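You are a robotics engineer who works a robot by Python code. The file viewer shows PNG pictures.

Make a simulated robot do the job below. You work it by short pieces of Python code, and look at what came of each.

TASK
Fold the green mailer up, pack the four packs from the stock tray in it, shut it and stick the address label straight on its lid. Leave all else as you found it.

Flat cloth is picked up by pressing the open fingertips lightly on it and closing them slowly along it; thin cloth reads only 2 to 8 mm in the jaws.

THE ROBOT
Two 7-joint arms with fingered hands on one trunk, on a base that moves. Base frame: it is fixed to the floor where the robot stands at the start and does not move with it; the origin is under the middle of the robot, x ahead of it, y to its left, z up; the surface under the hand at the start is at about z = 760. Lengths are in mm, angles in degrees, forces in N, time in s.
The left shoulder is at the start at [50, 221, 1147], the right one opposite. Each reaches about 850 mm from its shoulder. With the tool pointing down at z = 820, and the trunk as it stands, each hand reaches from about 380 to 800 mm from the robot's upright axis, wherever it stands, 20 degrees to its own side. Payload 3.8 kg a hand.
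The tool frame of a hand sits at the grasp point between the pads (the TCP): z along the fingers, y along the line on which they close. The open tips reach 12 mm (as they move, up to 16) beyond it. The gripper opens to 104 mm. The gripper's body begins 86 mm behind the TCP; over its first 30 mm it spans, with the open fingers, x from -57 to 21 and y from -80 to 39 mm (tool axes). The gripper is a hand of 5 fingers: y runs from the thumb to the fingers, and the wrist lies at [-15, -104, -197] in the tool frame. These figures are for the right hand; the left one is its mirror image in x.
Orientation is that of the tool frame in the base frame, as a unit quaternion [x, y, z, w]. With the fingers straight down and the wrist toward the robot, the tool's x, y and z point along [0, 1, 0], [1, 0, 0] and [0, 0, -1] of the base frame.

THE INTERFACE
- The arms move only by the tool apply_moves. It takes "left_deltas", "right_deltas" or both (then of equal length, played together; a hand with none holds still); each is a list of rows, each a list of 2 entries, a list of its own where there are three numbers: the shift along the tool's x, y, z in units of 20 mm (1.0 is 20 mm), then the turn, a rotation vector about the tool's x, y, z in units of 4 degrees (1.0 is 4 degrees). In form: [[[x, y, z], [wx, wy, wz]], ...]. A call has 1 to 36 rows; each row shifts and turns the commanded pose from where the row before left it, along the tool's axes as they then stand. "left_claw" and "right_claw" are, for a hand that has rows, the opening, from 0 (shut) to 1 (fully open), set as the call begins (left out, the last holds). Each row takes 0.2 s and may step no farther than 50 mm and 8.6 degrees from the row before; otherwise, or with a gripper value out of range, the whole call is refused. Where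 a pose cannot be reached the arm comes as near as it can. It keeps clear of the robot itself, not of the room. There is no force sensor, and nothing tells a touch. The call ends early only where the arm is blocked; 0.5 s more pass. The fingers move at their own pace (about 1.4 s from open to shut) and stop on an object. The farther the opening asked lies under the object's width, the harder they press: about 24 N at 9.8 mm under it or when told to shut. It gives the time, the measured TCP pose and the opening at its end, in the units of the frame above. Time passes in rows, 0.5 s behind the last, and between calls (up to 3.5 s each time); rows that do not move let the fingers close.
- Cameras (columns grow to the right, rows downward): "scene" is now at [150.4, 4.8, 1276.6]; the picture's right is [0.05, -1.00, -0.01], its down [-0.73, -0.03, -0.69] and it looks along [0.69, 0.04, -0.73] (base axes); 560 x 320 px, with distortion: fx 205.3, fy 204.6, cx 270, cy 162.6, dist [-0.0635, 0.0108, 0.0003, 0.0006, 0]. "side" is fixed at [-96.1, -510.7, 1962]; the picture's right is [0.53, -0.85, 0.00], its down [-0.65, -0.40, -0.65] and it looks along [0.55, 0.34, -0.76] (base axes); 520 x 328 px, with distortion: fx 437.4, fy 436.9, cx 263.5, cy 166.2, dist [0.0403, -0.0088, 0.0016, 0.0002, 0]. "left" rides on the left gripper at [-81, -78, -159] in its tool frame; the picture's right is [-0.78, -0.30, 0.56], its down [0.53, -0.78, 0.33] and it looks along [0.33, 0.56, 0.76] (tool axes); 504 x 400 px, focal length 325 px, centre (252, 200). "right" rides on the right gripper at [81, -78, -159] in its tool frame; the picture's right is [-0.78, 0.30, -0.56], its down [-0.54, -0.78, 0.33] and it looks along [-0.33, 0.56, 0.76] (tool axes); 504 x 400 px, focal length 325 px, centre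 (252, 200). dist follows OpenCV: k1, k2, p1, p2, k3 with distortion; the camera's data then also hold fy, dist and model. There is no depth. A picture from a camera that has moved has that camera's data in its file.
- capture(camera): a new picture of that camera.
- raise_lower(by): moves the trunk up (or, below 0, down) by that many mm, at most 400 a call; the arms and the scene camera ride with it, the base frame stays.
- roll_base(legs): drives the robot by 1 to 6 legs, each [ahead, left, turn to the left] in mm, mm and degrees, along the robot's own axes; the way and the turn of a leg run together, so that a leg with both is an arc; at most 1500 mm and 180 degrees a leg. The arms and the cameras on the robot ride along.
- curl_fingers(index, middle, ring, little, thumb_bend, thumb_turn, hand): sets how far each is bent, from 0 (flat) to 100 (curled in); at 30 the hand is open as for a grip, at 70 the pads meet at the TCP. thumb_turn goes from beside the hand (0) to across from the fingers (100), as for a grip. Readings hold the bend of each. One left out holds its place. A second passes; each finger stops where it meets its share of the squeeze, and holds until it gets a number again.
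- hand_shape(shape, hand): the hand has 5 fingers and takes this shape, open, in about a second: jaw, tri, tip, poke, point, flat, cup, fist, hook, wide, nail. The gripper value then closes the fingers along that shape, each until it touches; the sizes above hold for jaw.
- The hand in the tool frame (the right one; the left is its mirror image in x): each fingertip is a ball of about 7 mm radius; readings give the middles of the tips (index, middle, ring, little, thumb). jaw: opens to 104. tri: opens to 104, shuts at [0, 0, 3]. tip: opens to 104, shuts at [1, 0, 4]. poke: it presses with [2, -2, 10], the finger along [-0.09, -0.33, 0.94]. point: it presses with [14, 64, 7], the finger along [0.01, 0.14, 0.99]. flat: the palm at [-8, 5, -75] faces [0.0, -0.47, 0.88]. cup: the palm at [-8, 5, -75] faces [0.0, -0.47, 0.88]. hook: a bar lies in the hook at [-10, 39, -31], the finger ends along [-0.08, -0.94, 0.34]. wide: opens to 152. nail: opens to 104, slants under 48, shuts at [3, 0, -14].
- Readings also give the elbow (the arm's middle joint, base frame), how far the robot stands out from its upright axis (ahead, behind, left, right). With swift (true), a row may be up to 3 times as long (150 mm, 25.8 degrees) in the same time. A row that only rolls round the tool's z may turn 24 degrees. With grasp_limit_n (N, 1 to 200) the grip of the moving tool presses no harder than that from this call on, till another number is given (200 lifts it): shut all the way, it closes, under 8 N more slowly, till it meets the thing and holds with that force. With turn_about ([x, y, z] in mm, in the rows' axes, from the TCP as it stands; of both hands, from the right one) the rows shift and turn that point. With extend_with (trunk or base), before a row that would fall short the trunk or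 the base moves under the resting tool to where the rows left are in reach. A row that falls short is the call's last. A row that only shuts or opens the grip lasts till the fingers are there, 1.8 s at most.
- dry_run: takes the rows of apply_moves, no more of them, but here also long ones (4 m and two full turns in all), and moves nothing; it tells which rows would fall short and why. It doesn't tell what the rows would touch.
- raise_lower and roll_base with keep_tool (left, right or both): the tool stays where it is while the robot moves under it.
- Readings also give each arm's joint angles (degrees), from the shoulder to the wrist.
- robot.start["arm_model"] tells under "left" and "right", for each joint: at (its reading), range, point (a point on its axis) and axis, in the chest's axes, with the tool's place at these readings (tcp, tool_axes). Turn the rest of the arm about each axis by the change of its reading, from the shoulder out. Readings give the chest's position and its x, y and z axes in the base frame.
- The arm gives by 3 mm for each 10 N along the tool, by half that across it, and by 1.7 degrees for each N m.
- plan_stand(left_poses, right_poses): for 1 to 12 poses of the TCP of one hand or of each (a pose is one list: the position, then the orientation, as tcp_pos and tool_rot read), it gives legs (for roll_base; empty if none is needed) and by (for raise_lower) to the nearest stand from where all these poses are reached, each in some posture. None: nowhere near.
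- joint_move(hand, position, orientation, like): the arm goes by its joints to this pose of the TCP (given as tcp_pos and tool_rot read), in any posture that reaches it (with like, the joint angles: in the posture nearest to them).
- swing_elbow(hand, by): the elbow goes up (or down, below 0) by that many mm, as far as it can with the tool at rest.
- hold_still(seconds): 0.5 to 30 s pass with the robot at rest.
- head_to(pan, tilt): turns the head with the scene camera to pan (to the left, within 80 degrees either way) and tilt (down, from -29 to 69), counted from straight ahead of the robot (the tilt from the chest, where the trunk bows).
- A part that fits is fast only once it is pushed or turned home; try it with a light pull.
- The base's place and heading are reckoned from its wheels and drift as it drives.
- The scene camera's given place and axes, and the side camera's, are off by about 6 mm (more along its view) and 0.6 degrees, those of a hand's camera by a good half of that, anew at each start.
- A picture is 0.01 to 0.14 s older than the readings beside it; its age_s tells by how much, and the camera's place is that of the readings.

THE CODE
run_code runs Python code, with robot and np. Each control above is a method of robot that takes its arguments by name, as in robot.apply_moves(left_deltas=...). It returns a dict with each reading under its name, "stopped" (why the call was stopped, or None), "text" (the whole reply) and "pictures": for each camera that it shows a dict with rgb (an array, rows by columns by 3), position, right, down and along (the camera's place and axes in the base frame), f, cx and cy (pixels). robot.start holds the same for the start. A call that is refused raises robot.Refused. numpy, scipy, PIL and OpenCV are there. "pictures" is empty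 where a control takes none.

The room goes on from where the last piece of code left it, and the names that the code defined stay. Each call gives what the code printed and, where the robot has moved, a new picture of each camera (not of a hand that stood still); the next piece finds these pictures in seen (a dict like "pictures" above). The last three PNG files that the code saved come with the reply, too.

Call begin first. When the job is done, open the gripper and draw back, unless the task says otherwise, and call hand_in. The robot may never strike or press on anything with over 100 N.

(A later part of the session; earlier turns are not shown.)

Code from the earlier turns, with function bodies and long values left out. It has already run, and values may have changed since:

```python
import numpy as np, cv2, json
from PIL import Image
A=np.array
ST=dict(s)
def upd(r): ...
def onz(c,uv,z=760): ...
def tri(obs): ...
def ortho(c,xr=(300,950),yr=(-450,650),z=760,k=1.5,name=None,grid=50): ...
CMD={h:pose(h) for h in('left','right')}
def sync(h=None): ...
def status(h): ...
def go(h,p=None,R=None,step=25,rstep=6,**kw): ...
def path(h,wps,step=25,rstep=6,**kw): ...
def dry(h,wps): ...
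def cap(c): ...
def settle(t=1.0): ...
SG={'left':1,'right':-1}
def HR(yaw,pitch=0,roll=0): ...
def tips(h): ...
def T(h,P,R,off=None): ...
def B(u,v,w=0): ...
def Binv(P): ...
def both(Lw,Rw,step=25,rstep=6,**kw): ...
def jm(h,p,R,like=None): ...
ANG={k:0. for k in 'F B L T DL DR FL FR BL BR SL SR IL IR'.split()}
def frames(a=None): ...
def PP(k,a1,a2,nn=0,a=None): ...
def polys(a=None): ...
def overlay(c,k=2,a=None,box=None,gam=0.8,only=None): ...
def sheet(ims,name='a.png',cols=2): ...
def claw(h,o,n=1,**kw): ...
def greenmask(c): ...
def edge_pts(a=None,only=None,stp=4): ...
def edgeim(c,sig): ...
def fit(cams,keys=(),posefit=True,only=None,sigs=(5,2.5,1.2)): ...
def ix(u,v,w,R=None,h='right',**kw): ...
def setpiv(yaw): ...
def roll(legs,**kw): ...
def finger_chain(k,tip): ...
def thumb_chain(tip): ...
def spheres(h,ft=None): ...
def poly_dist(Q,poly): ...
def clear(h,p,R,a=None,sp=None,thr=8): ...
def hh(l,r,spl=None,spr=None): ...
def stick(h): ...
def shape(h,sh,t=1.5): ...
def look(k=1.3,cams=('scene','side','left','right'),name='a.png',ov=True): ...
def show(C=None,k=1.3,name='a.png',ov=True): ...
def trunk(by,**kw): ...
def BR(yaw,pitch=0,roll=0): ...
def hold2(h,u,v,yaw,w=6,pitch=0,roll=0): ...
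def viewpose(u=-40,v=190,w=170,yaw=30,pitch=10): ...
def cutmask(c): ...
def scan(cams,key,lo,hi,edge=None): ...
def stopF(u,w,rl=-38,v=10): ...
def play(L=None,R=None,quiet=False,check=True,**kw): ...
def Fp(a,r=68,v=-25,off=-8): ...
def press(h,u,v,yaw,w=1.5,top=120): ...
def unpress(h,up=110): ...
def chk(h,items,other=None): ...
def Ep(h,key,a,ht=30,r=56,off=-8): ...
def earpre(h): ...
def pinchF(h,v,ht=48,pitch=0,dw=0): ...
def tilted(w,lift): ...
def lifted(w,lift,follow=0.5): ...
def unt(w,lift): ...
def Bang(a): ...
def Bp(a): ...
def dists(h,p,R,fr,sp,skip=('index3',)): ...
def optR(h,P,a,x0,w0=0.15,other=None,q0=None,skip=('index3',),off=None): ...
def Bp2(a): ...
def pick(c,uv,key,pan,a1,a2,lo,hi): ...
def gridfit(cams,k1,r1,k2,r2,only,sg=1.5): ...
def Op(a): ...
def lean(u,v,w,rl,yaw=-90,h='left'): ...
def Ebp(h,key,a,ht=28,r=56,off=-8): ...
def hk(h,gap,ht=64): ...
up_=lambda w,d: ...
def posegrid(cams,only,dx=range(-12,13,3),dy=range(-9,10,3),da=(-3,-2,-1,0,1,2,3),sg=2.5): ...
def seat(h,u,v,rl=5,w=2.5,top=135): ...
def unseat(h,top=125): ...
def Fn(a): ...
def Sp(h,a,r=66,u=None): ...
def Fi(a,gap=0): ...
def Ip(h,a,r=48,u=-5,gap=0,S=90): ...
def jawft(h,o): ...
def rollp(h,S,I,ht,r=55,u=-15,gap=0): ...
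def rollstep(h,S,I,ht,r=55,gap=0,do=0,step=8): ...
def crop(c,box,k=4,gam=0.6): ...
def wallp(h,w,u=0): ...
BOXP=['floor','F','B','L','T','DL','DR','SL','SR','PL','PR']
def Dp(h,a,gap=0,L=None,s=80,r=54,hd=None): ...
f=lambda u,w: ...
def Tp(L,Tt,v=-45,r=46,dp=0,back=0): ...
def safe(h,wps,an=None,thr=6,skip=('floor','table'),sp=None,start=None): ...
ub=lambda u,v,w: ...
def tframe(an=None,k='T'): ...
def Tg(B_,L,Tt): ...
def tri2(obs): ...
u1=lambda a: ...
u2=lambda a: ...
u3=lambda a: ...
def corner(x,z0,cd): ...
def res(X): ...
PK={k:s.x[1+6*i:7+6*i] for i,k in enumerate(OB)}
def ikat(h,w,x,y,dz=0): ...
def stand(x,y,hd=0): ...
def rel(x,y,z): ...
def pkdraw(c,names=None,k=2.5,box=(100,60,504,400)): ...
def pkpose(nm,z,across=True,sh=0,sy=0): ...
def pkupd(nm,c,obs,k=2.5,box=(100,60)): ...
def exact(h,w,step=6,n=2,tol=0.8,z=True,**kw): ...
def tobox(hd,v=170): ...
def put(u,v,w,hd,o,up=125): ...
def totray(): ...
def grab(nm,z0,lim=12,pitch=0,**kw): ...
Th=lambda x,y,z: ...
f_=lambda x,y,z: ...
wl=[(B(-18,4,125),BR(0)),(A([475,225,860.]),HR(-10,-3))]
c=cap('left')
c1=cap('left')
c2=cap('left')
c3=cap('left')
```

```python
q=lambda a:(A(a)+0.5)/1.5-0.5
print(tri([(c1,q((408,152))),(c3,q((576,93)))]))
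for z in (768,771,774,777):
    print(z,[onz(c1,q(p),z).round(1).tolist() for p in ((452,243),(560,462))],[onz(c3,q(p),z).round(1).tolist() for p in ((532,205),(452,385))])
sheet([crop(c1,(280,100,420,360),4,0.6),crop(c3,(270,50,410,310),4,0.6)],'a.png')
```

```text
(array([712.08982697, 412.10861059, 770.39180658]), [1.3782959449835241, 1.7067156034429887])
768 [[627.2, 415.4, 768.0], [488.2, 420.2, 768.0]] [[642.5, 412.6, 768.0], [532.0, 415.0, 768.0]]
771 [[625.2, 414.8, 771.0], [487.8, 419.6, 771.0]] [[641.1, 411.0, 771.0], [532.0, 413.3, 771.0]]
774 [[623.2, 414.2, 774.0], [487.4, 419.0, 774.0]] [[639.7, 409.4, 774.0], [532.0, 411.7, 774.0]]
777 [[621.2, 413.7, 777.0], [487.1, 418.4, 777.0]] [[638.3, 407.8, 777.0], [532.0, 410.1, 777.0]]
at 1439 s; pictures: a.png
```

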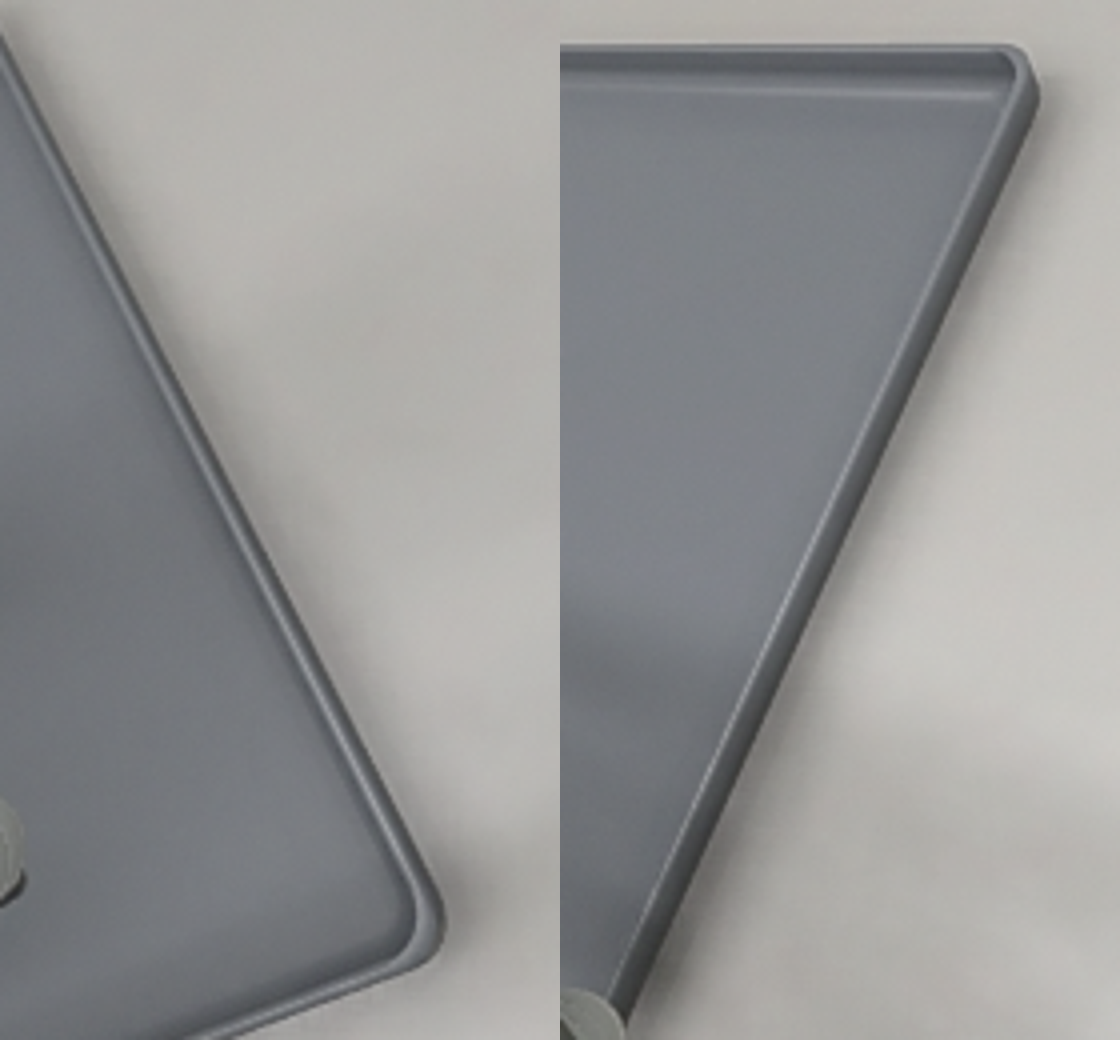

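```python
path('left',[(A([490,260,840.]),HR(-5,0)),pkpose('orange',815,sh=-4)],quiet=True)
def P_(z): p,R=pkpose('orange',z,sh=-4); return p,HR(PK['orange'][2]-90,0.8)
exact('left',P_(787),step=12); o_=CMD['left'][0]-P_(787)[0]; o_[2]=0
go('left',P_(768.5)[0]+o_,step=4); print((tips('left')[[0,1,4]]-[0,0,760]).round(1).tolist())
claw('left',0,n=5,grasp_limit_n=4); settle(1.0); status('left'); print((tips('left')[[0,1,4]]-[0,0,760]).round(1).tolist())
p,R=CMD['left']
path('left',[(p+A([0,0,10]),R),(A([505,290,781.]),HR(-3,0.8,2)),(A([520,325,789.]),HR(0,0.8,5)),(A([520,358,788.]),HR(0,0.8,5))],step=10)
print(ST['left_width']); go('left',A([520,358,778.]),step=3); claw('left',46/104,n=3); settle(1)
go('left',A([520,385,835.]),HR(0,-3,0),step=10); settle(0.5); c1=cap('left'); Image.fromarray(crop(c1,(200,100,504,400),3.5,0.8)).save('a.png')
```

```text
left at [473.3 188.9 786.7] off [-0.2  0.7 -0.3] cmd-off [0. 0. 0.]
left pos [471.6 188.  772.8] err [-1.9 -0.2  4.3] rerr 0.4 w 46.9 q [-3.2, 36.0, -16.9, 123.6, 17.6, -64.7, 21.6]
[[498.9, 172.5, 9.4], [502.9, 189.5, 9.1], [440.5, 194.7, 9.3]]
left pos [473.5 188.1 771.5] err [ 0.  -0.1  3. ] rerr 0.2 w 22.8 q [-3.3, 36.1, -16.8, 123.6, 17.7, -64.4, 21.6]
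[[481.0, 177.9, 6.9], [486.6, 194.7, 8.0], [443.2, 194.5, 7.8]]
left pos [517.9 359.  786.3] err [-2.1  1.  -1.7] rerr 0.2 w 21.9 q [-4.3, 45.3, -0.2, 112.8, 28.6, -60.7, 17.9]
21.9
left pos [518.9 358.1 778.9] err [-1.1  0.1  0.9] rerr 0.2 w 21.9 q [-4.2, 44.7, -0.9, 111.9, 27.8, -59.8, 17.8]
left pos [519.  386.  832.2] err [-1.   1.  -2.8] rerr 0.2 w 45.3 q [-2.0, 50.9, 6.7, 111.2, 45.0, -67.1, 13.2]
at 1458 s; pictures: scene, left, side, a.png
```

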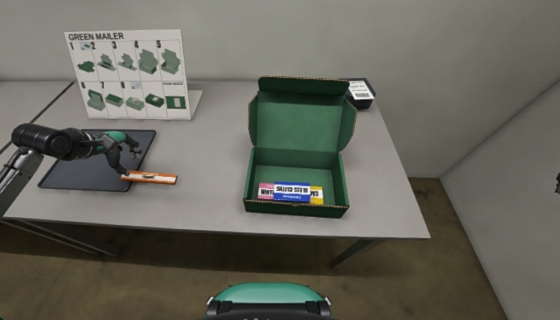

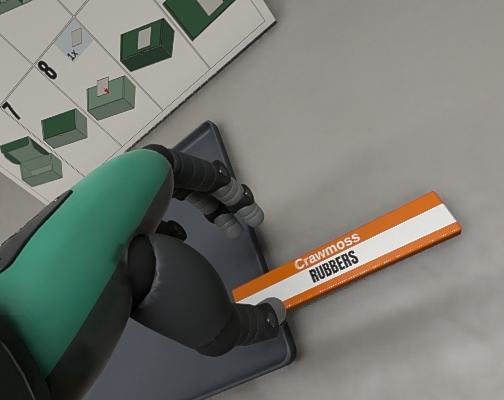

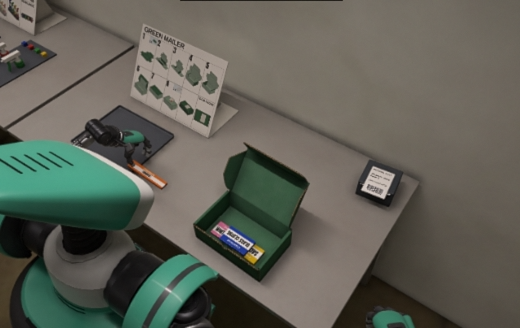

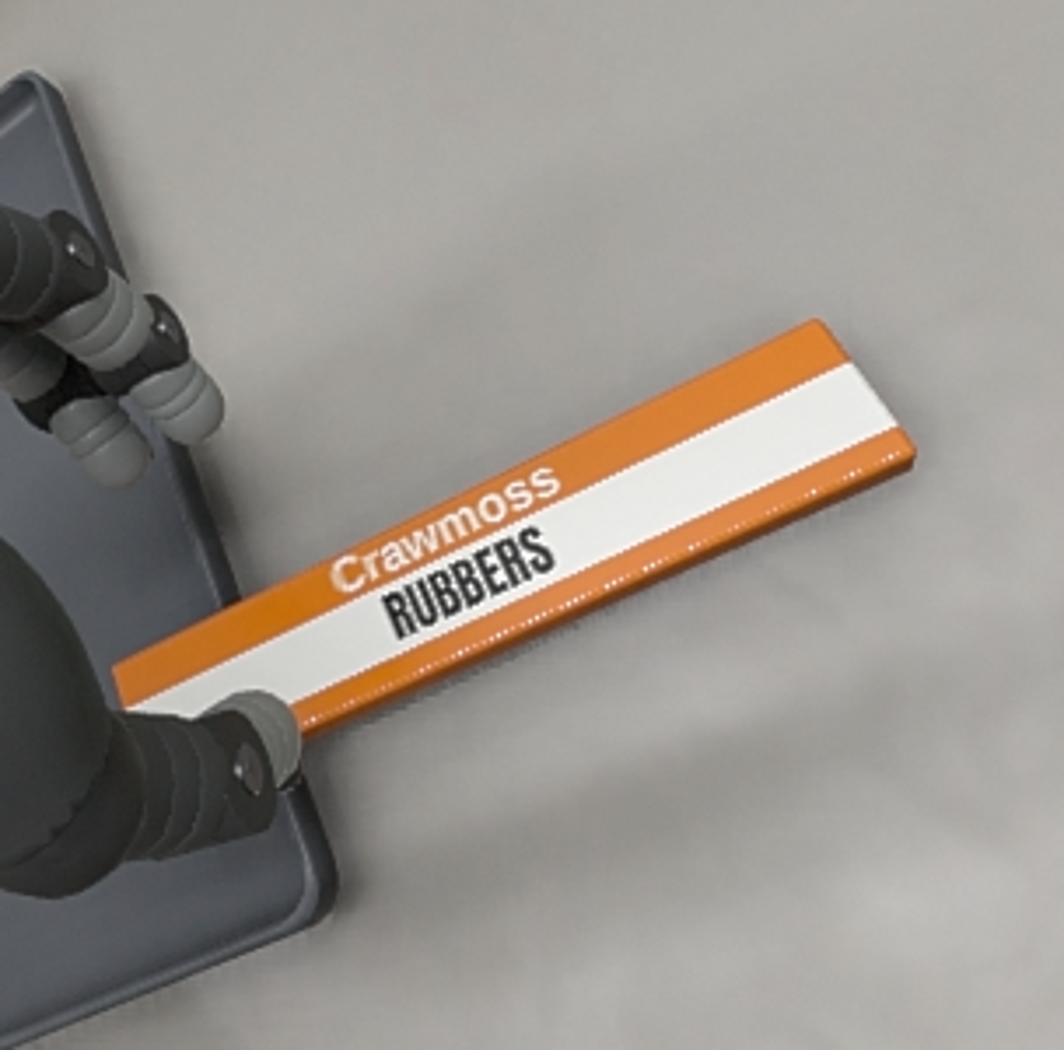

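```python
q=lambda a:(A(a)+0.5)/3.5-0.5+[200,100]
a_=onz(c1,q((817,318)),770); b_=onz(c1,q((917,447)),770); d_=onz(c1,q((111,665)),783.5); print(a_.round(1),b_.round(1),d_.round(1),np.linalg.norm(d_-a_).round(1))
ctr=(b_+d_)/2; hd=np.degrees(np.arctan2(*(d_-a_)[[1,0]]))-90; print(ctr.round(1),hd)
R=HR(hd,0.8,5)
exact('left',(A([ctr[0],ctr[1],795]),R),step=12); o_=CMD['left'][0]-[ctr[0],ctr[1],795]
exact('left',(A([ctr[0],ctr[1],775.0]),R),step=4,n=1); print((tips('left')[[0,1,4]]-[0,0,760]).round(1).tolist())
claw('left',0,n=5,grasp_limit_n=6); settle(1.0); status('left'); print((tips('left')[[0,1,4]]-[0,0,760]).round(1).tolist())
p,R=CMD['left']; path('left',[(p+A([0,0,10]),R),(p+A([-10,-45,10]),R),(A([490,280,785.]),HR(-4,0.8,0))],step=8); ca=cap('left'); settle(6); status('left'); cb=cap('left')
sheet([crop(c,(150,130,420,400),2.4,0.9) for c in (ca,cb)],'a.png')
```

```text
[521.9 279.4 770. ] [493.5 279.7 770. ] [528.3 439.2 783.5] 160.5
[510.9 359.4 776.8] -2.3123616472656323
left at [511.3 360.9 793.9] off [ 0.4  1.5 -1.1] cmd-off [ 1.1 -0.2  0.2]
left at [511.  361.8 776. ] off [0.1 2.4 1. ] cmd-off [0.8 1.2 1.1]
[[540.5, 352.0, 11.9], [541.8, 369.6, 13.7], [480.7, 362.8, 12.6]]
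left pos [511.9 361.9 775.3] err [ 0.1  1.3 -0.8] rerr 0.2 w 23.8 q [-7.1, 45.8, 0.9, 112.3, 30.5, -57.4, 15.1]
[[528.5, 352.1, 10.6], [531.3, 370.3, 12.5], [488.3, 363.7, 12.3]]
left pos [490.  281.4 783.3] err [ 0.   1.4 -1.7] rerr 0.3 w 23.8 q [-7.9, 41.1, -3.6, 121.0, 25.8, -61.9, 21.0]
left pos [489.9 281.3 783.3] err [-0.1  1.3 -1.7] rerr 0.3 w 24.9 q [-7.9, 41.1, -3.6, 121.0, 25.7, -61.9, 21.0]
at 1475 s; pictures: scene, left, side, a.png
```

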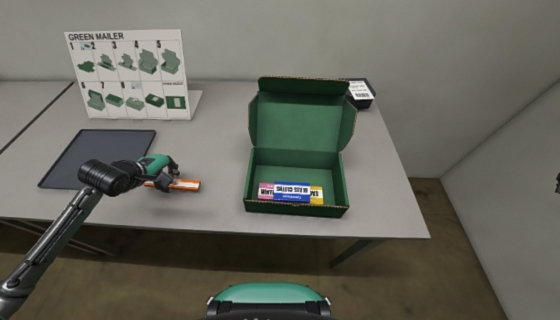

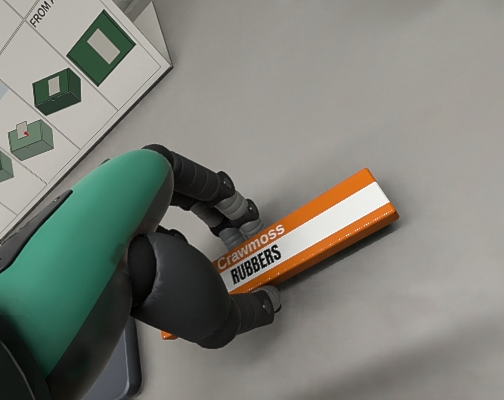

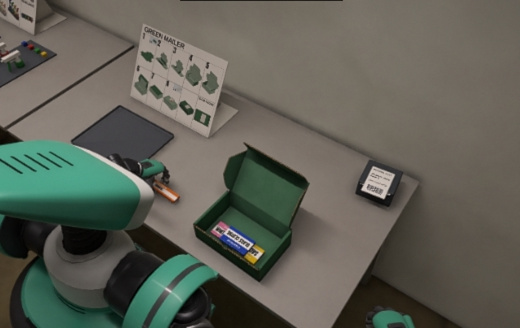

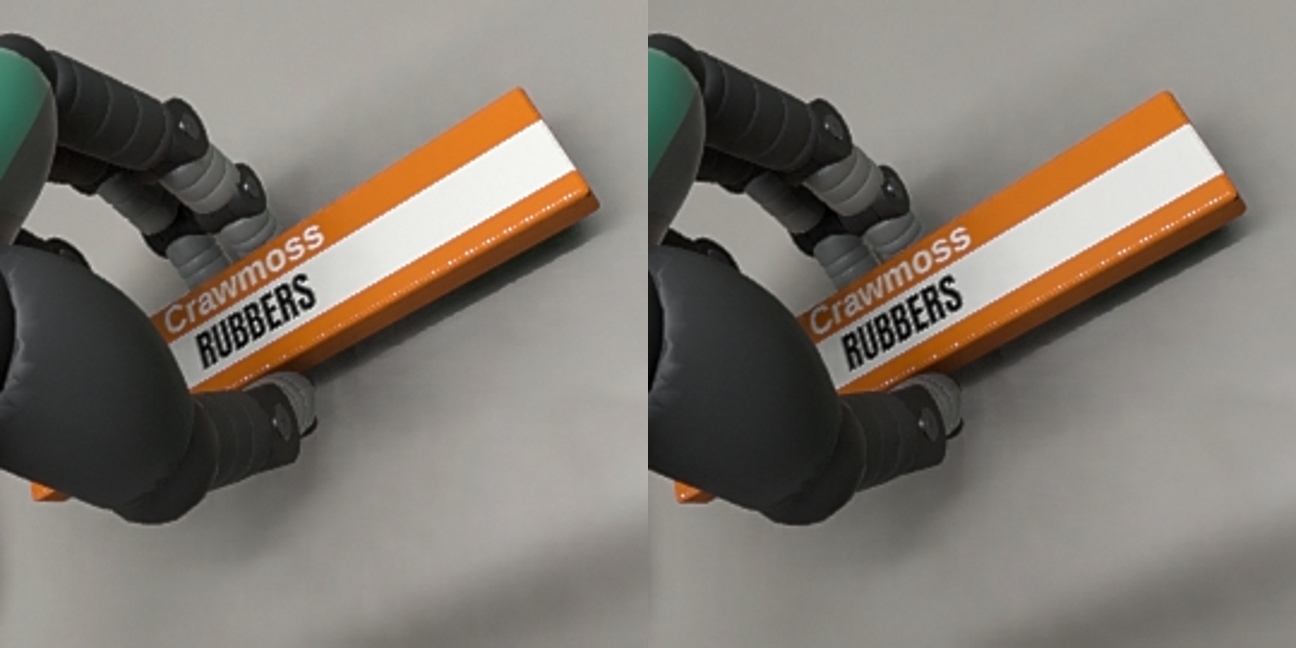

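```python
wl=[(B(-20,260,60),BR(0,0.8)),(B(-20,245,102),BR(0,0.8)),(B(-18,2,105),BR(0,0.8)),(B(-18,2,60),BR(0,0.8))]
r_=safe('left',wl+[(B(-18,2,36),BR(0))]); assert not [v for v in r_.values() if v[1]<1.5]
path('left',wl,step=15)
if ST['left_width']>17: put(-18,2,37,0,46)
C=look(name='b.png')
```

```text
left path clearance {} hands 332
left pos [463.5 -67.7 816.9] err [-0.1 -0.  -3.1] rerr 0.4 w 24.2 q [25.6, 6.8, -57.1, 109.7, -10.5, -91.8, 52.3]
left pos [463.8 -68.1 800.7] err [ 0.2 -0.4  3.7] rerr 0.5 w 24.4 q [24.6, 7.1, -57.0, 107.5, -10.5, -89.1, 52.8]
49.0 [[9.0, -6.0, 35.0], [9.0, 11.0, 34.0], [-54.0, 2.0, 35.0]]
at 1489 s; pictures: scene, left, side, b.png
```

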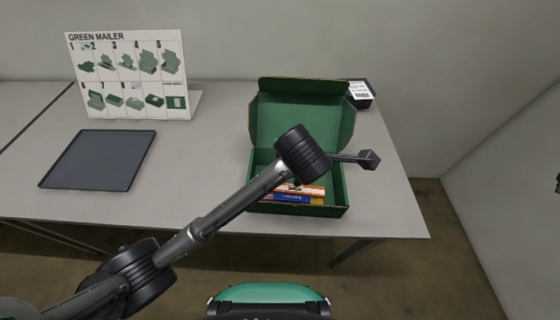

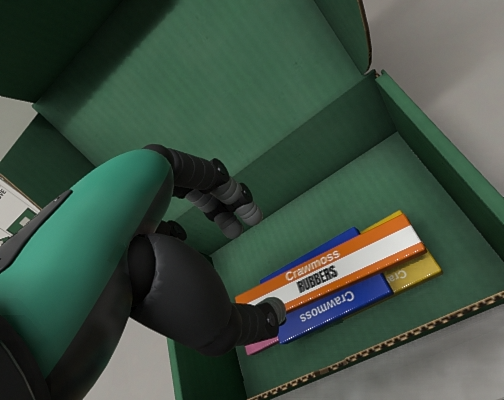

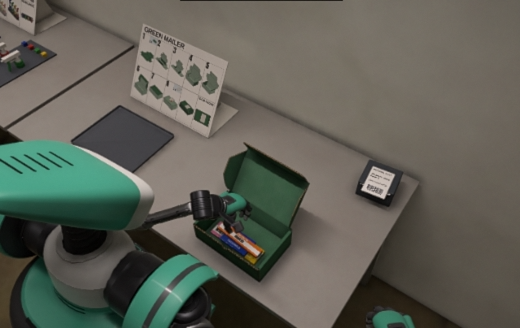

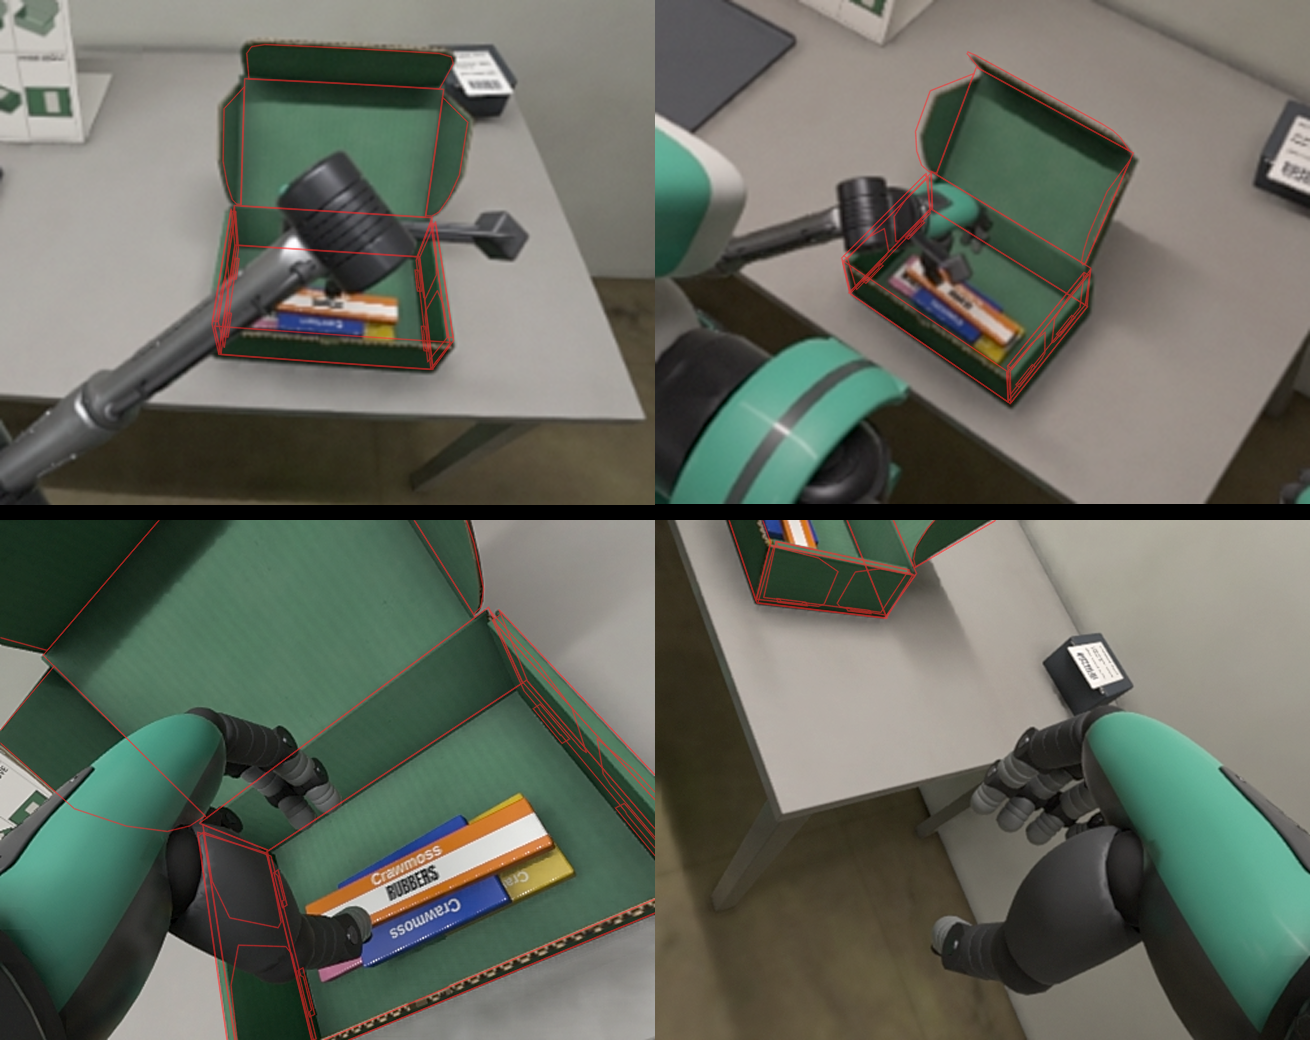

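```python
wl=[(B(-35,120,140),BR(-30)),(B(-30,290,170),BR(-70,5))]
assert not [v for v in safe('left',wl).values() if v[1]<3]
path('left',wl,quiet=True,grasp_limit_n=200)
stand(64,-38,-4.5); trunk(30)
stick('left'); stick('right')
both([T('left',B(-20,190,190),BR(-70,5))],[T('right',B(-20,-190,190),BR(70,5))],quiet=True); settle(1)
C=look(); fit([C['right'],C['left']],keys=['B','L','T','DL','DR','F'],sigs=(4,2.5,1.2),only=BOXP); show()
```

```text
left path clearance {} hands 342
None [69.4, -39.0, -4.3] [479.0, 374.0, 535.0, 688.0]
None [57.3, -39.0, 1214.3] [0.0787, -0.0063, 0.9969] [-285.0, 171.0]
left [[-12.4, 96.5, -25.0], [9.9, -7.0, -56.9], [24.6, -9.6, -61.7], [36.1, -9.6, -64.6], [-18.0, 31.0, -26.0]]
right [[11.4, 96.5, -24.6], [-10.5, -6.9, -57.1], [-25.1, -9.7, -62.4], [-36.7, -9.8, -66.8], [18.2, 30.5, -26.3]]
fit [479.  -72.4 760. ] -4.01 {'B': 86.1, 'L': -31.9, 'T': 61.8, 'DL': 79.2, 'DR': 79.8, 'F': 89.4}
at 1508 s; pictures: scene, right, left, side, a.png
```

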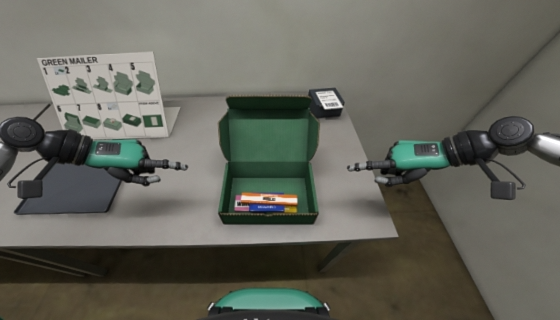

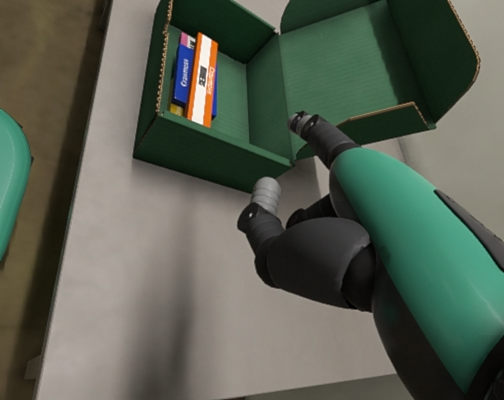

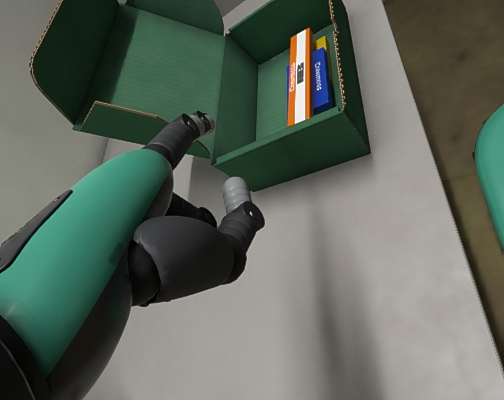

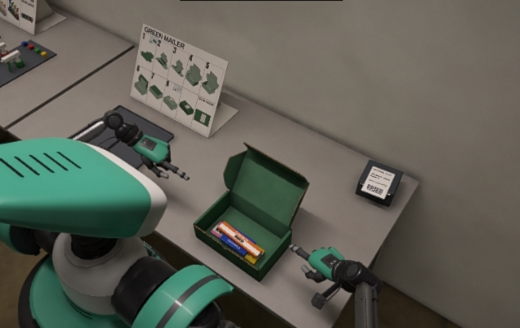

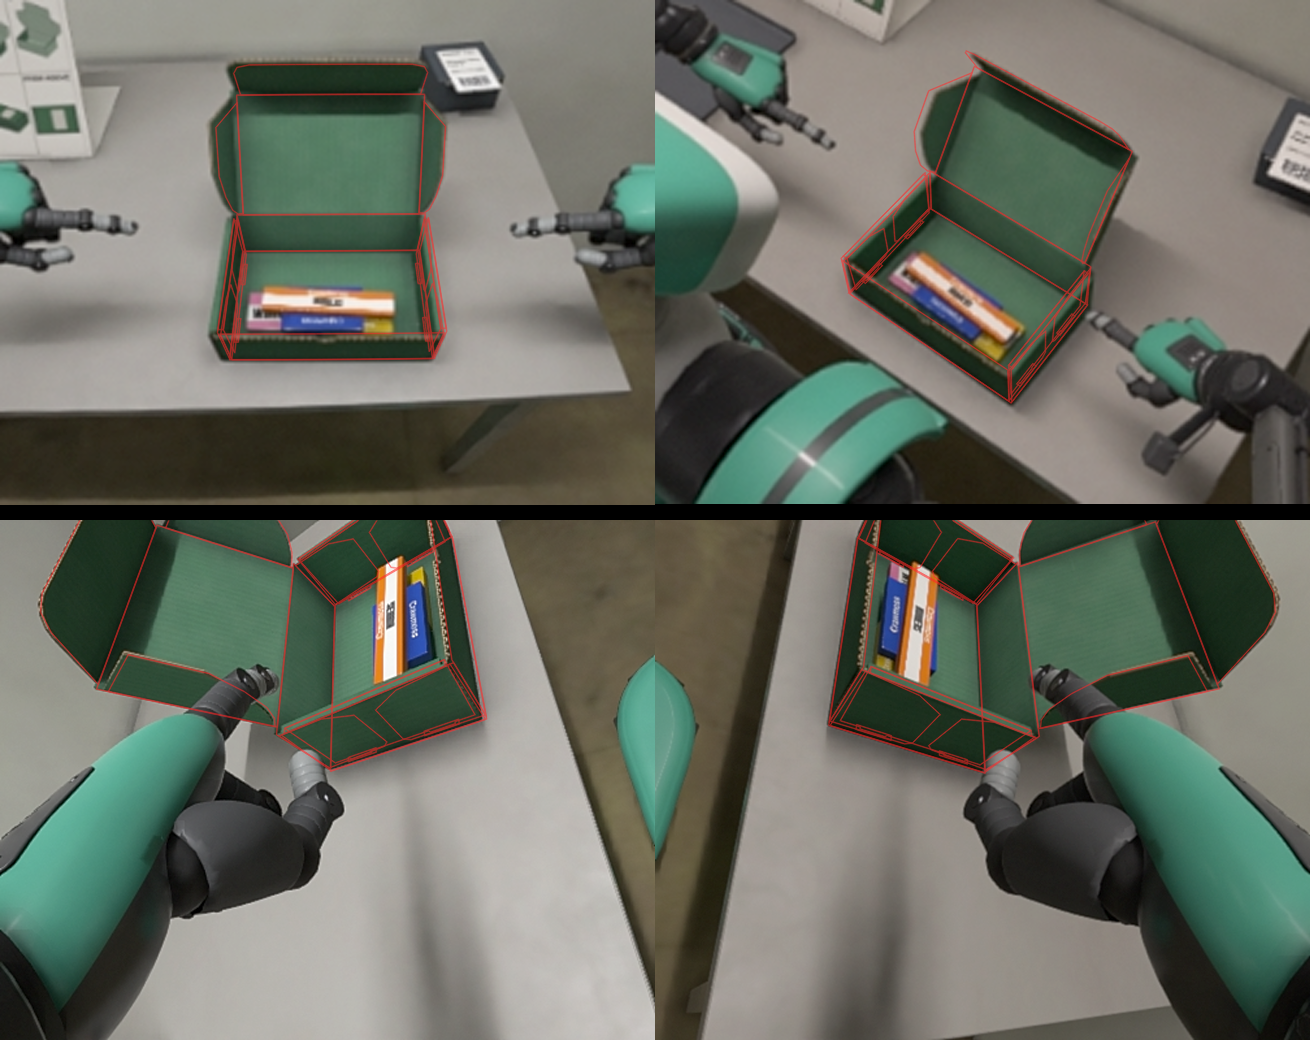

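```python
def Dq(h,a,gap=0,s=88,r=48):
    k='DL' if h=='left' else 'DR'; return T(h,PP(k,s,r,-8-gap,{k:a}),BR(-SG[h]*72,18))
def squeeze(amax,hold=1.0):
    sq=[(80,25),(80,0),(90,0),(100,0),(amax,0)]
    for h in('left','right'): safe(h,[Dq(h,80,25)])
    both([Dq('left',*s) for s in sq[:1]],[Dq('right',*s) for s in sq[:1]],quiet=True)
    both([Dq('left',*s) for s in sq[1:]],[Dq('right',*s) for s in sq[1:]],step=6); settle(hold)
    sq=[(98,0),(88,0),(82,25)]
    both([Dq('left',*s) for s in sq],[Dq('right',*s) for s in sq],step=8,quiet=True)
    both([T('left',B(-20,190,190),BR(-70,5))],[T('right',B(-20,-190,190),BR(70,5))],quiet=True); settle(1)
    ANG['DL']=ANG['DR']=85
    C=look(); fit([C['right'],C['left']],keys=['B','L','T','DL','DR'],sigs=(2.5,1.2),only=BOXP); show(); return C
C=squeeze(108)
```

```text
left path clearance {} hands 351
right path clearance {} hands 353
left pos [575.2 114.6 885.1] err [-1.   1.8  0. ] rerr 0.3 w 53.8 q [24.0, 39.2, -14.8, 90.7, 90.3, -71.9, -63.1]
right pos [ 549.7 -269.6  885.3] err [ 1.2 -0.5 -0.1] rerr 0.3 w 51.7 q [73.1, 62.7, -90.0, 89.0, 138.6, -42.4, -79.6]
fit [479.8 -72.5 760. ] -3.56 {'B': 85.7, 'L': -32.7, 'T': 62.3, 'DL': 85.0, 'DR': 86.0}
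at 1519 s; pictures: scene, left, side, a.png
```

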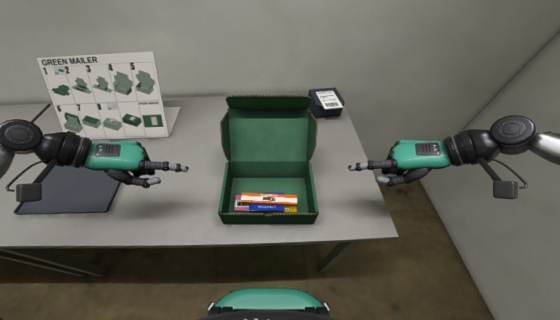

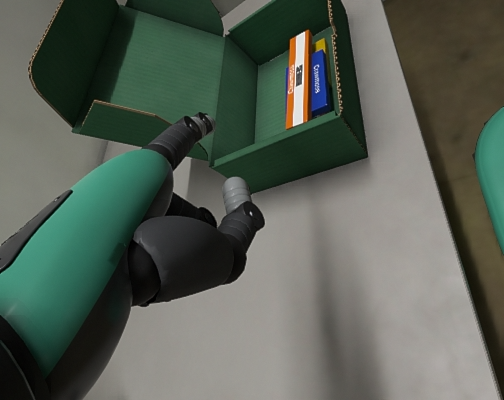

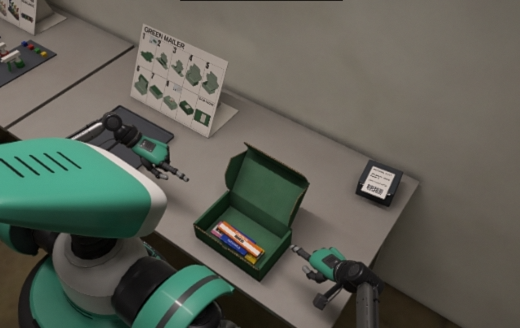

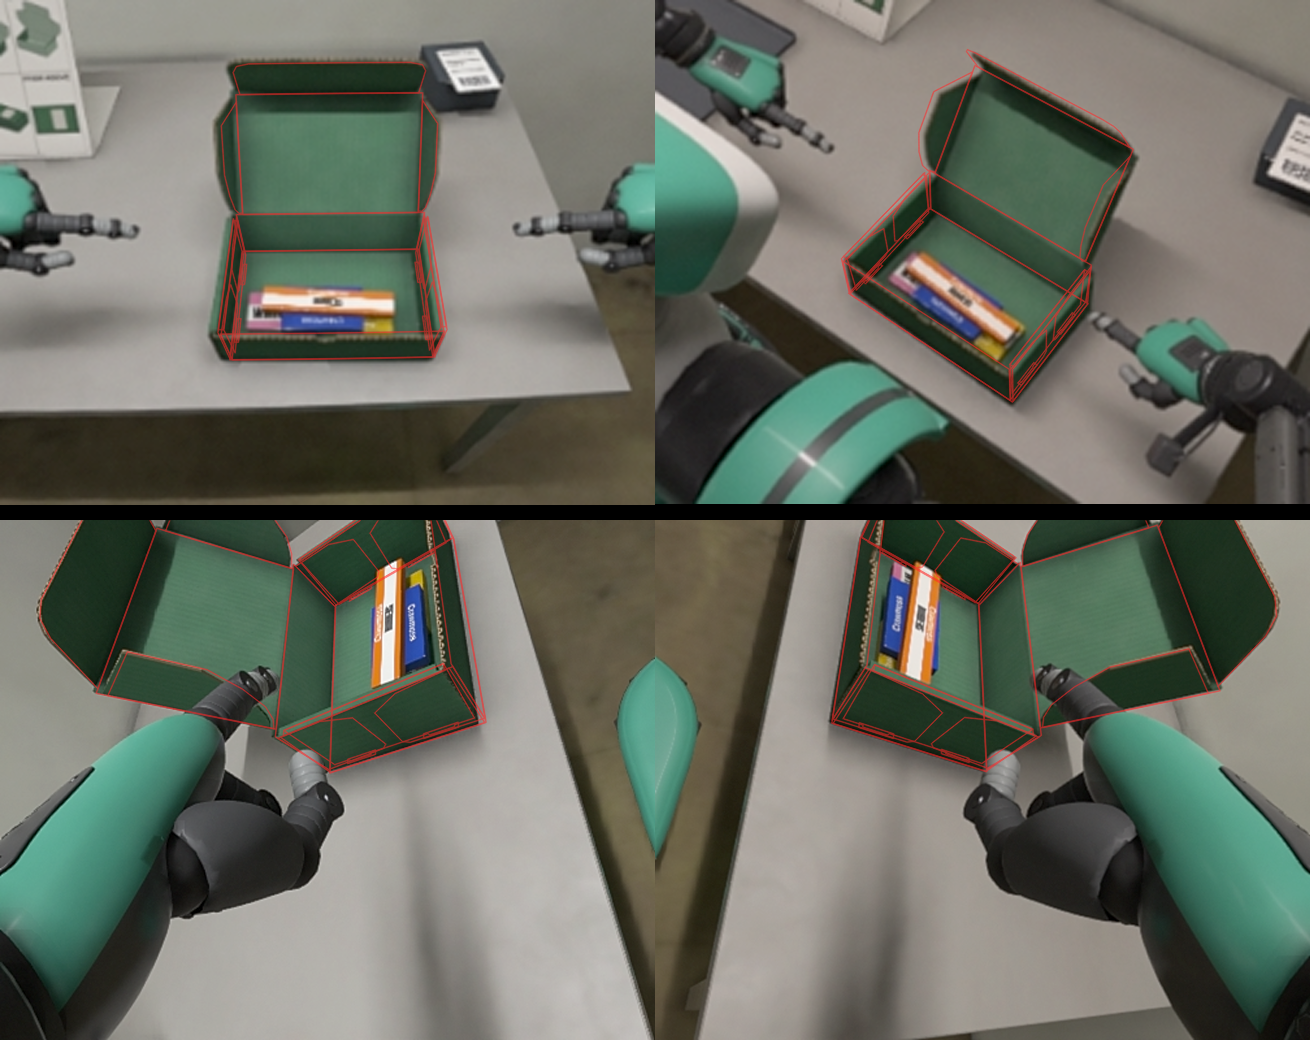

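```python
jm('right',*T('right',B(-20,-200,200),BR(70,5))); status('right')
def Tq(h,L,Tt,r=30,v=72,gap=0,Bw=None,ori=None):
    sd=SG[h]; Bw=float(np.interp(L,[-33,-5,15],[86,88,90])) if Bw is None else Bw; an={'B':Bw,'L':L,'T':Tt}; al=Bw-90+L+Tt
    ori=ori or (np.interp(al,[26,90,130],[92,85,72]),np.interp(al,[26,90,130],[8,5,5]),np.interp(al,[26,90,130],[14,0,-14]))
    return T(h,PP('T',sd*v,r,-8-gap,an),BR(-sd*ori[0],ori[1],-sd*ori[2])),an
for h in ('left','right'):
    chk(h,[('pre',)+Tq(h,-32.7,62,gap=20)]+[(str(L),)+Tq(h,L,62) for L in (-32.7,-15,0,20,40,63)])
```

```text
ik [ 28.  92. -41. 114. 124. -49. -67.] 0.1
right pos [ 419.8 -361.3  925.6] err [-0.5  0.2 -1.5] rerr 0.1 w 50.2 q [73.6, 90.9, -86.9, 114.1, 122.5, -49.6, -66.6]
right pos [ 419.8 -361.3  925.6] err [0. 0. 0.] rerr 0.0 w 50.2 q [73.6, 90.9, -86.9, 114.1, 122.5, -49.6, -66.6]
pre {} (332, 'index3', 'index3')  [ 82  10 -32  11  78 -97 -86] IK 16
-32.7 {'T': ('index3', -1.2)} (321, 'index3', 'index3')  [ 81  10 -33  11  79 -99 -87] IK 6
-15 {'T': ('index3', -1.6)} (295, 'index3', 'index3')  [  86    8  -34    2   79 -106  -90] IK 39
0 {'T': ('index3', -1.8)} (276, 'index3', 'index3')  [  84    8  -33    2   79 -112  -90] IK 81
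20 {'T': ('index3', -2.0)} (262, 'index3', 'index3')  [  81    9 -107    2  152 -115  -93] IK 133
40 {'T': ('index3', -1.9)} (260, 'index3', 'index3')  [  74   10 -104    2  153 -115  -99] IK 176
63 {'T': ('index3', -1.7)} (273, 'index3', 'index3') {} [  62   15  -90    2  150 -111 -112] IK 209
pre {} (326, 'index3', 'index3')  [ 86  12 -81  11 125 -93 -88] IK 20
-32.7 {'T': ('index3', 0.2)} (314, 'index3', 'index3')  [ 85  12 -81  11 125 -95 -89] IK 10
-15 {'T': ('index3', 0.2)} (289, 'index3', 'index3')  [ 82  39 -80  61 125 -81 -70] 
0 {'T': ('index3', 0.2)} (270, 'index3', 'index3')  [ 80  53 -80  85 123 -71 -63] 
20 {'T': ('index3', 0.2)} (254, 'index3', 'index3')  [ 77  67 -82 107 117 -59 -57] 
40 {'T': ('index3', 0.2)} (251, 'index3', 'index3')  [ 72  78 -86 124 106 -44 -52] 
63 {'T': ('index3', 0.2)} (262, 'index3', 'index3') {} [ 63  85 -93 135  72 -25 -31]
at 1521 s; pictures: scene, right, side
```

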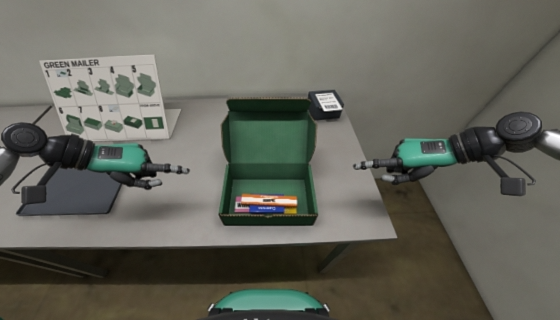

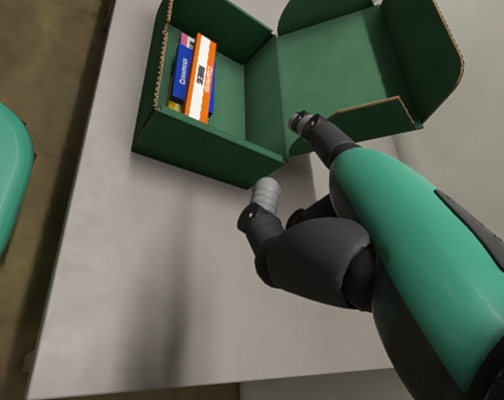

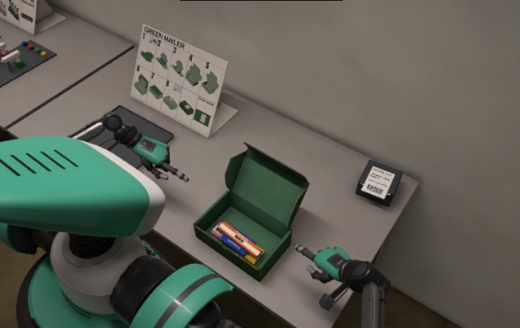

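```python
upd(robot.swing_elbow(hand='right',by=-130)); sync('right'); status('right')
def Tq(h,L,Tt,r=30,v=None,gap=0,Bw=None,ori=None):
    sd=SG[h]; Bw=float(np.interp(L,[-33,-5,15],[86,88,90])) if Bw is None else Bw; an={'B':Bw,'L':L,'T':Tt}; al=Bw-90+L+Tt
    ori=ori or (np.interp(al,[26,90,130],[84,84,78]),np.interp(al,[26,90,130],[8,5,5]),np.interp(al,[26,90,130],[4,0,-10]))
    return T(h,PP('T',sd*(v or 86),r,-8-gap,an),BR(-sd*ori[0],ori[1],-sd*ori[2])),an
for h in ('left','right'):
    chk(h,[('pre',)+Tq(h,-32.7,62,gap=16)]+[(str(L),)+Tq(h,L,62) for L in (-32.7,-15,0,20,40,63)])
pre={h:[T(h,B(60,SG[h]*190,280),BR(-SG[h]*80,5)),(Tq(h,-32.7,62,gap=16)[0][0]+ub(0,SG[h]*70,15),Tq(h,-32.7,62)[0][1]),Tq(h,-32.7,62,gap=16)[0]] for h in SG}
for h in SG: safe(h,pre[h]); dry(h,pre[h]+[Tq(h,L,62)[0] for L in (-32.7,-15,0,20,40,63)])
```

```text
right pos [ 419.6 -361.3  926.1] err [0. 0. 0.] rerr 0.0 w 50.2 q [74.3, 91.4, -86.5, 114.6, 122.5, -50.2, -66.0]
pre {} (341, 'index3', 'index3')  [ 64  20 -22  47  74 -96 -73] 
-32.7 {'T': ('index3', -1.0)} (333, 'index3', 'index3')  [ 60  21 -21  54  75 -96 -70] 
-15 {'T': ('index3', -1.5)} (307, 'index3', 'index3')  [ 48  27 -17  78  78 -99 -59] 
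0 {'T': ('index3', -1.8)} (290, 'index3', 'index3')  [ 38  32 -13  94  80 -99 -53] 
20 {'T': ('index3', -2.0)} (275, 'index3', 'index3')  [ 24  35  -7 111  80 -98 -49] 
40 {'T': ('index3', -1.9)} (274, 'index3', 'index3')  [  6  36   0 124  76 -92 -52] 
63 {'T': ('index3', -1.7)} (286, 'index3', 'index3') {} [-14  33   5 131  67 -80 -60] 
pre {} (335, 'index3', 'index3')  [ 85  30 -84  42 128 -78 -79] 
-32.7 {'T': ('index3', 0.1)} (326, 'index3', 'index3')  [ 84  35 -84  50 128 -75 -77] 
-15 {'T': ('index3', 0.2)} (301, 'index3', 'index3')  [ 85  49 -84  76 126 -68 -67] 
0 {'T': ('index3', 0.2)} (283, 'index3', 'index3')  [ 85  59 -85  92 123 -64 -62] 
20 {'T': ('index3', 0.2)} (268, 'index3', 'index3')  [ 83  70 -87 109 119 -57 -58] 
40 {'T': ('index3', 0.2)} (265, 'index3', 'index3')  [ 79  79 -91 122 111 -47 -56] 
63 {'T': ('index3', 0.1)} (275, 'index3', 'index3') {} [ 71  85 -98 130  96 -31 -53] 
left path clearance {} hands 348
every row is in reach
left fingertips at the last pose, as now bent (base frame): [[400.0, 19.0, 897.0], [404.0, 126.0, 924.0], [417.0, 132.0, 931.0], [427.0, 133.0, 935.0], [386.0, 83.0, 892.0]]
right path clearance {} hands 335
every row is in reach
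right fingertips at the last pose, as now bent (base frame): [[390.0, -154.0, 900.0], [380.0, -260.0, 927.0], [393.0, -267.0, 933.0], [404.0, -270.0, 938.0], [368.0, -215.0, 894.0]]
at 1523 s; pictures: scene, side
```

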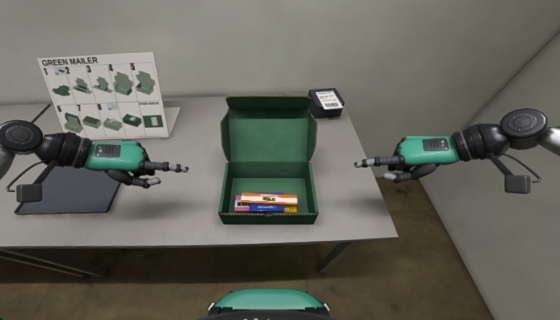

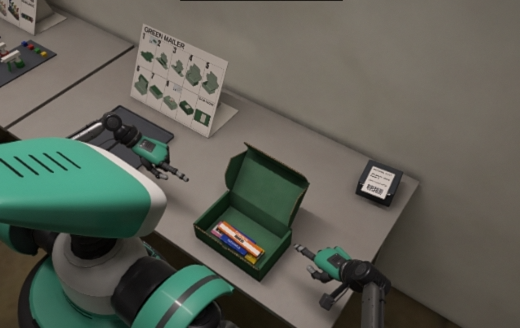

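```python
both(pre['left'],pre['right'],quiet=True)
def arc(Ls,Tt=62,**kw): both([Tq('left',L,Tt,**kw)[0] for L in Ls],[Tq('right',L,Tt,**kw)[0] for L in Ls],step=8)
arc([-32.7,-26,-19,-12,-5,2,8])
ANG['B'],ANG['L']=89,7
C=look(); fit([C['right'],C['left']],keys=['B','L','T'],sigs=(4,2.5,1.2),only=BOXP); show()
```

```text
left pos [528.2 106.  975.7] err [-1.3  1.1  1.7] rerr 0.7 w 51.9 q [36.4, 46.5, -22.0, 102.8, 91.6, -86.3, -49.7]
right pos [ 507.7 -254.2  975.8] err [1.6 0.3 1.4] rerr 0.3 w 55.7 q [80.4, 63.9, -81.4, 99.6, 120.3, -62.2, -59.3]
fit [497.5 -77.5 760. ] -3.9 {'B': 93.2, 'L': 5.1, 'T': 62.0}
at 1532 s; pictures: scene, right, left, side, a.png
```

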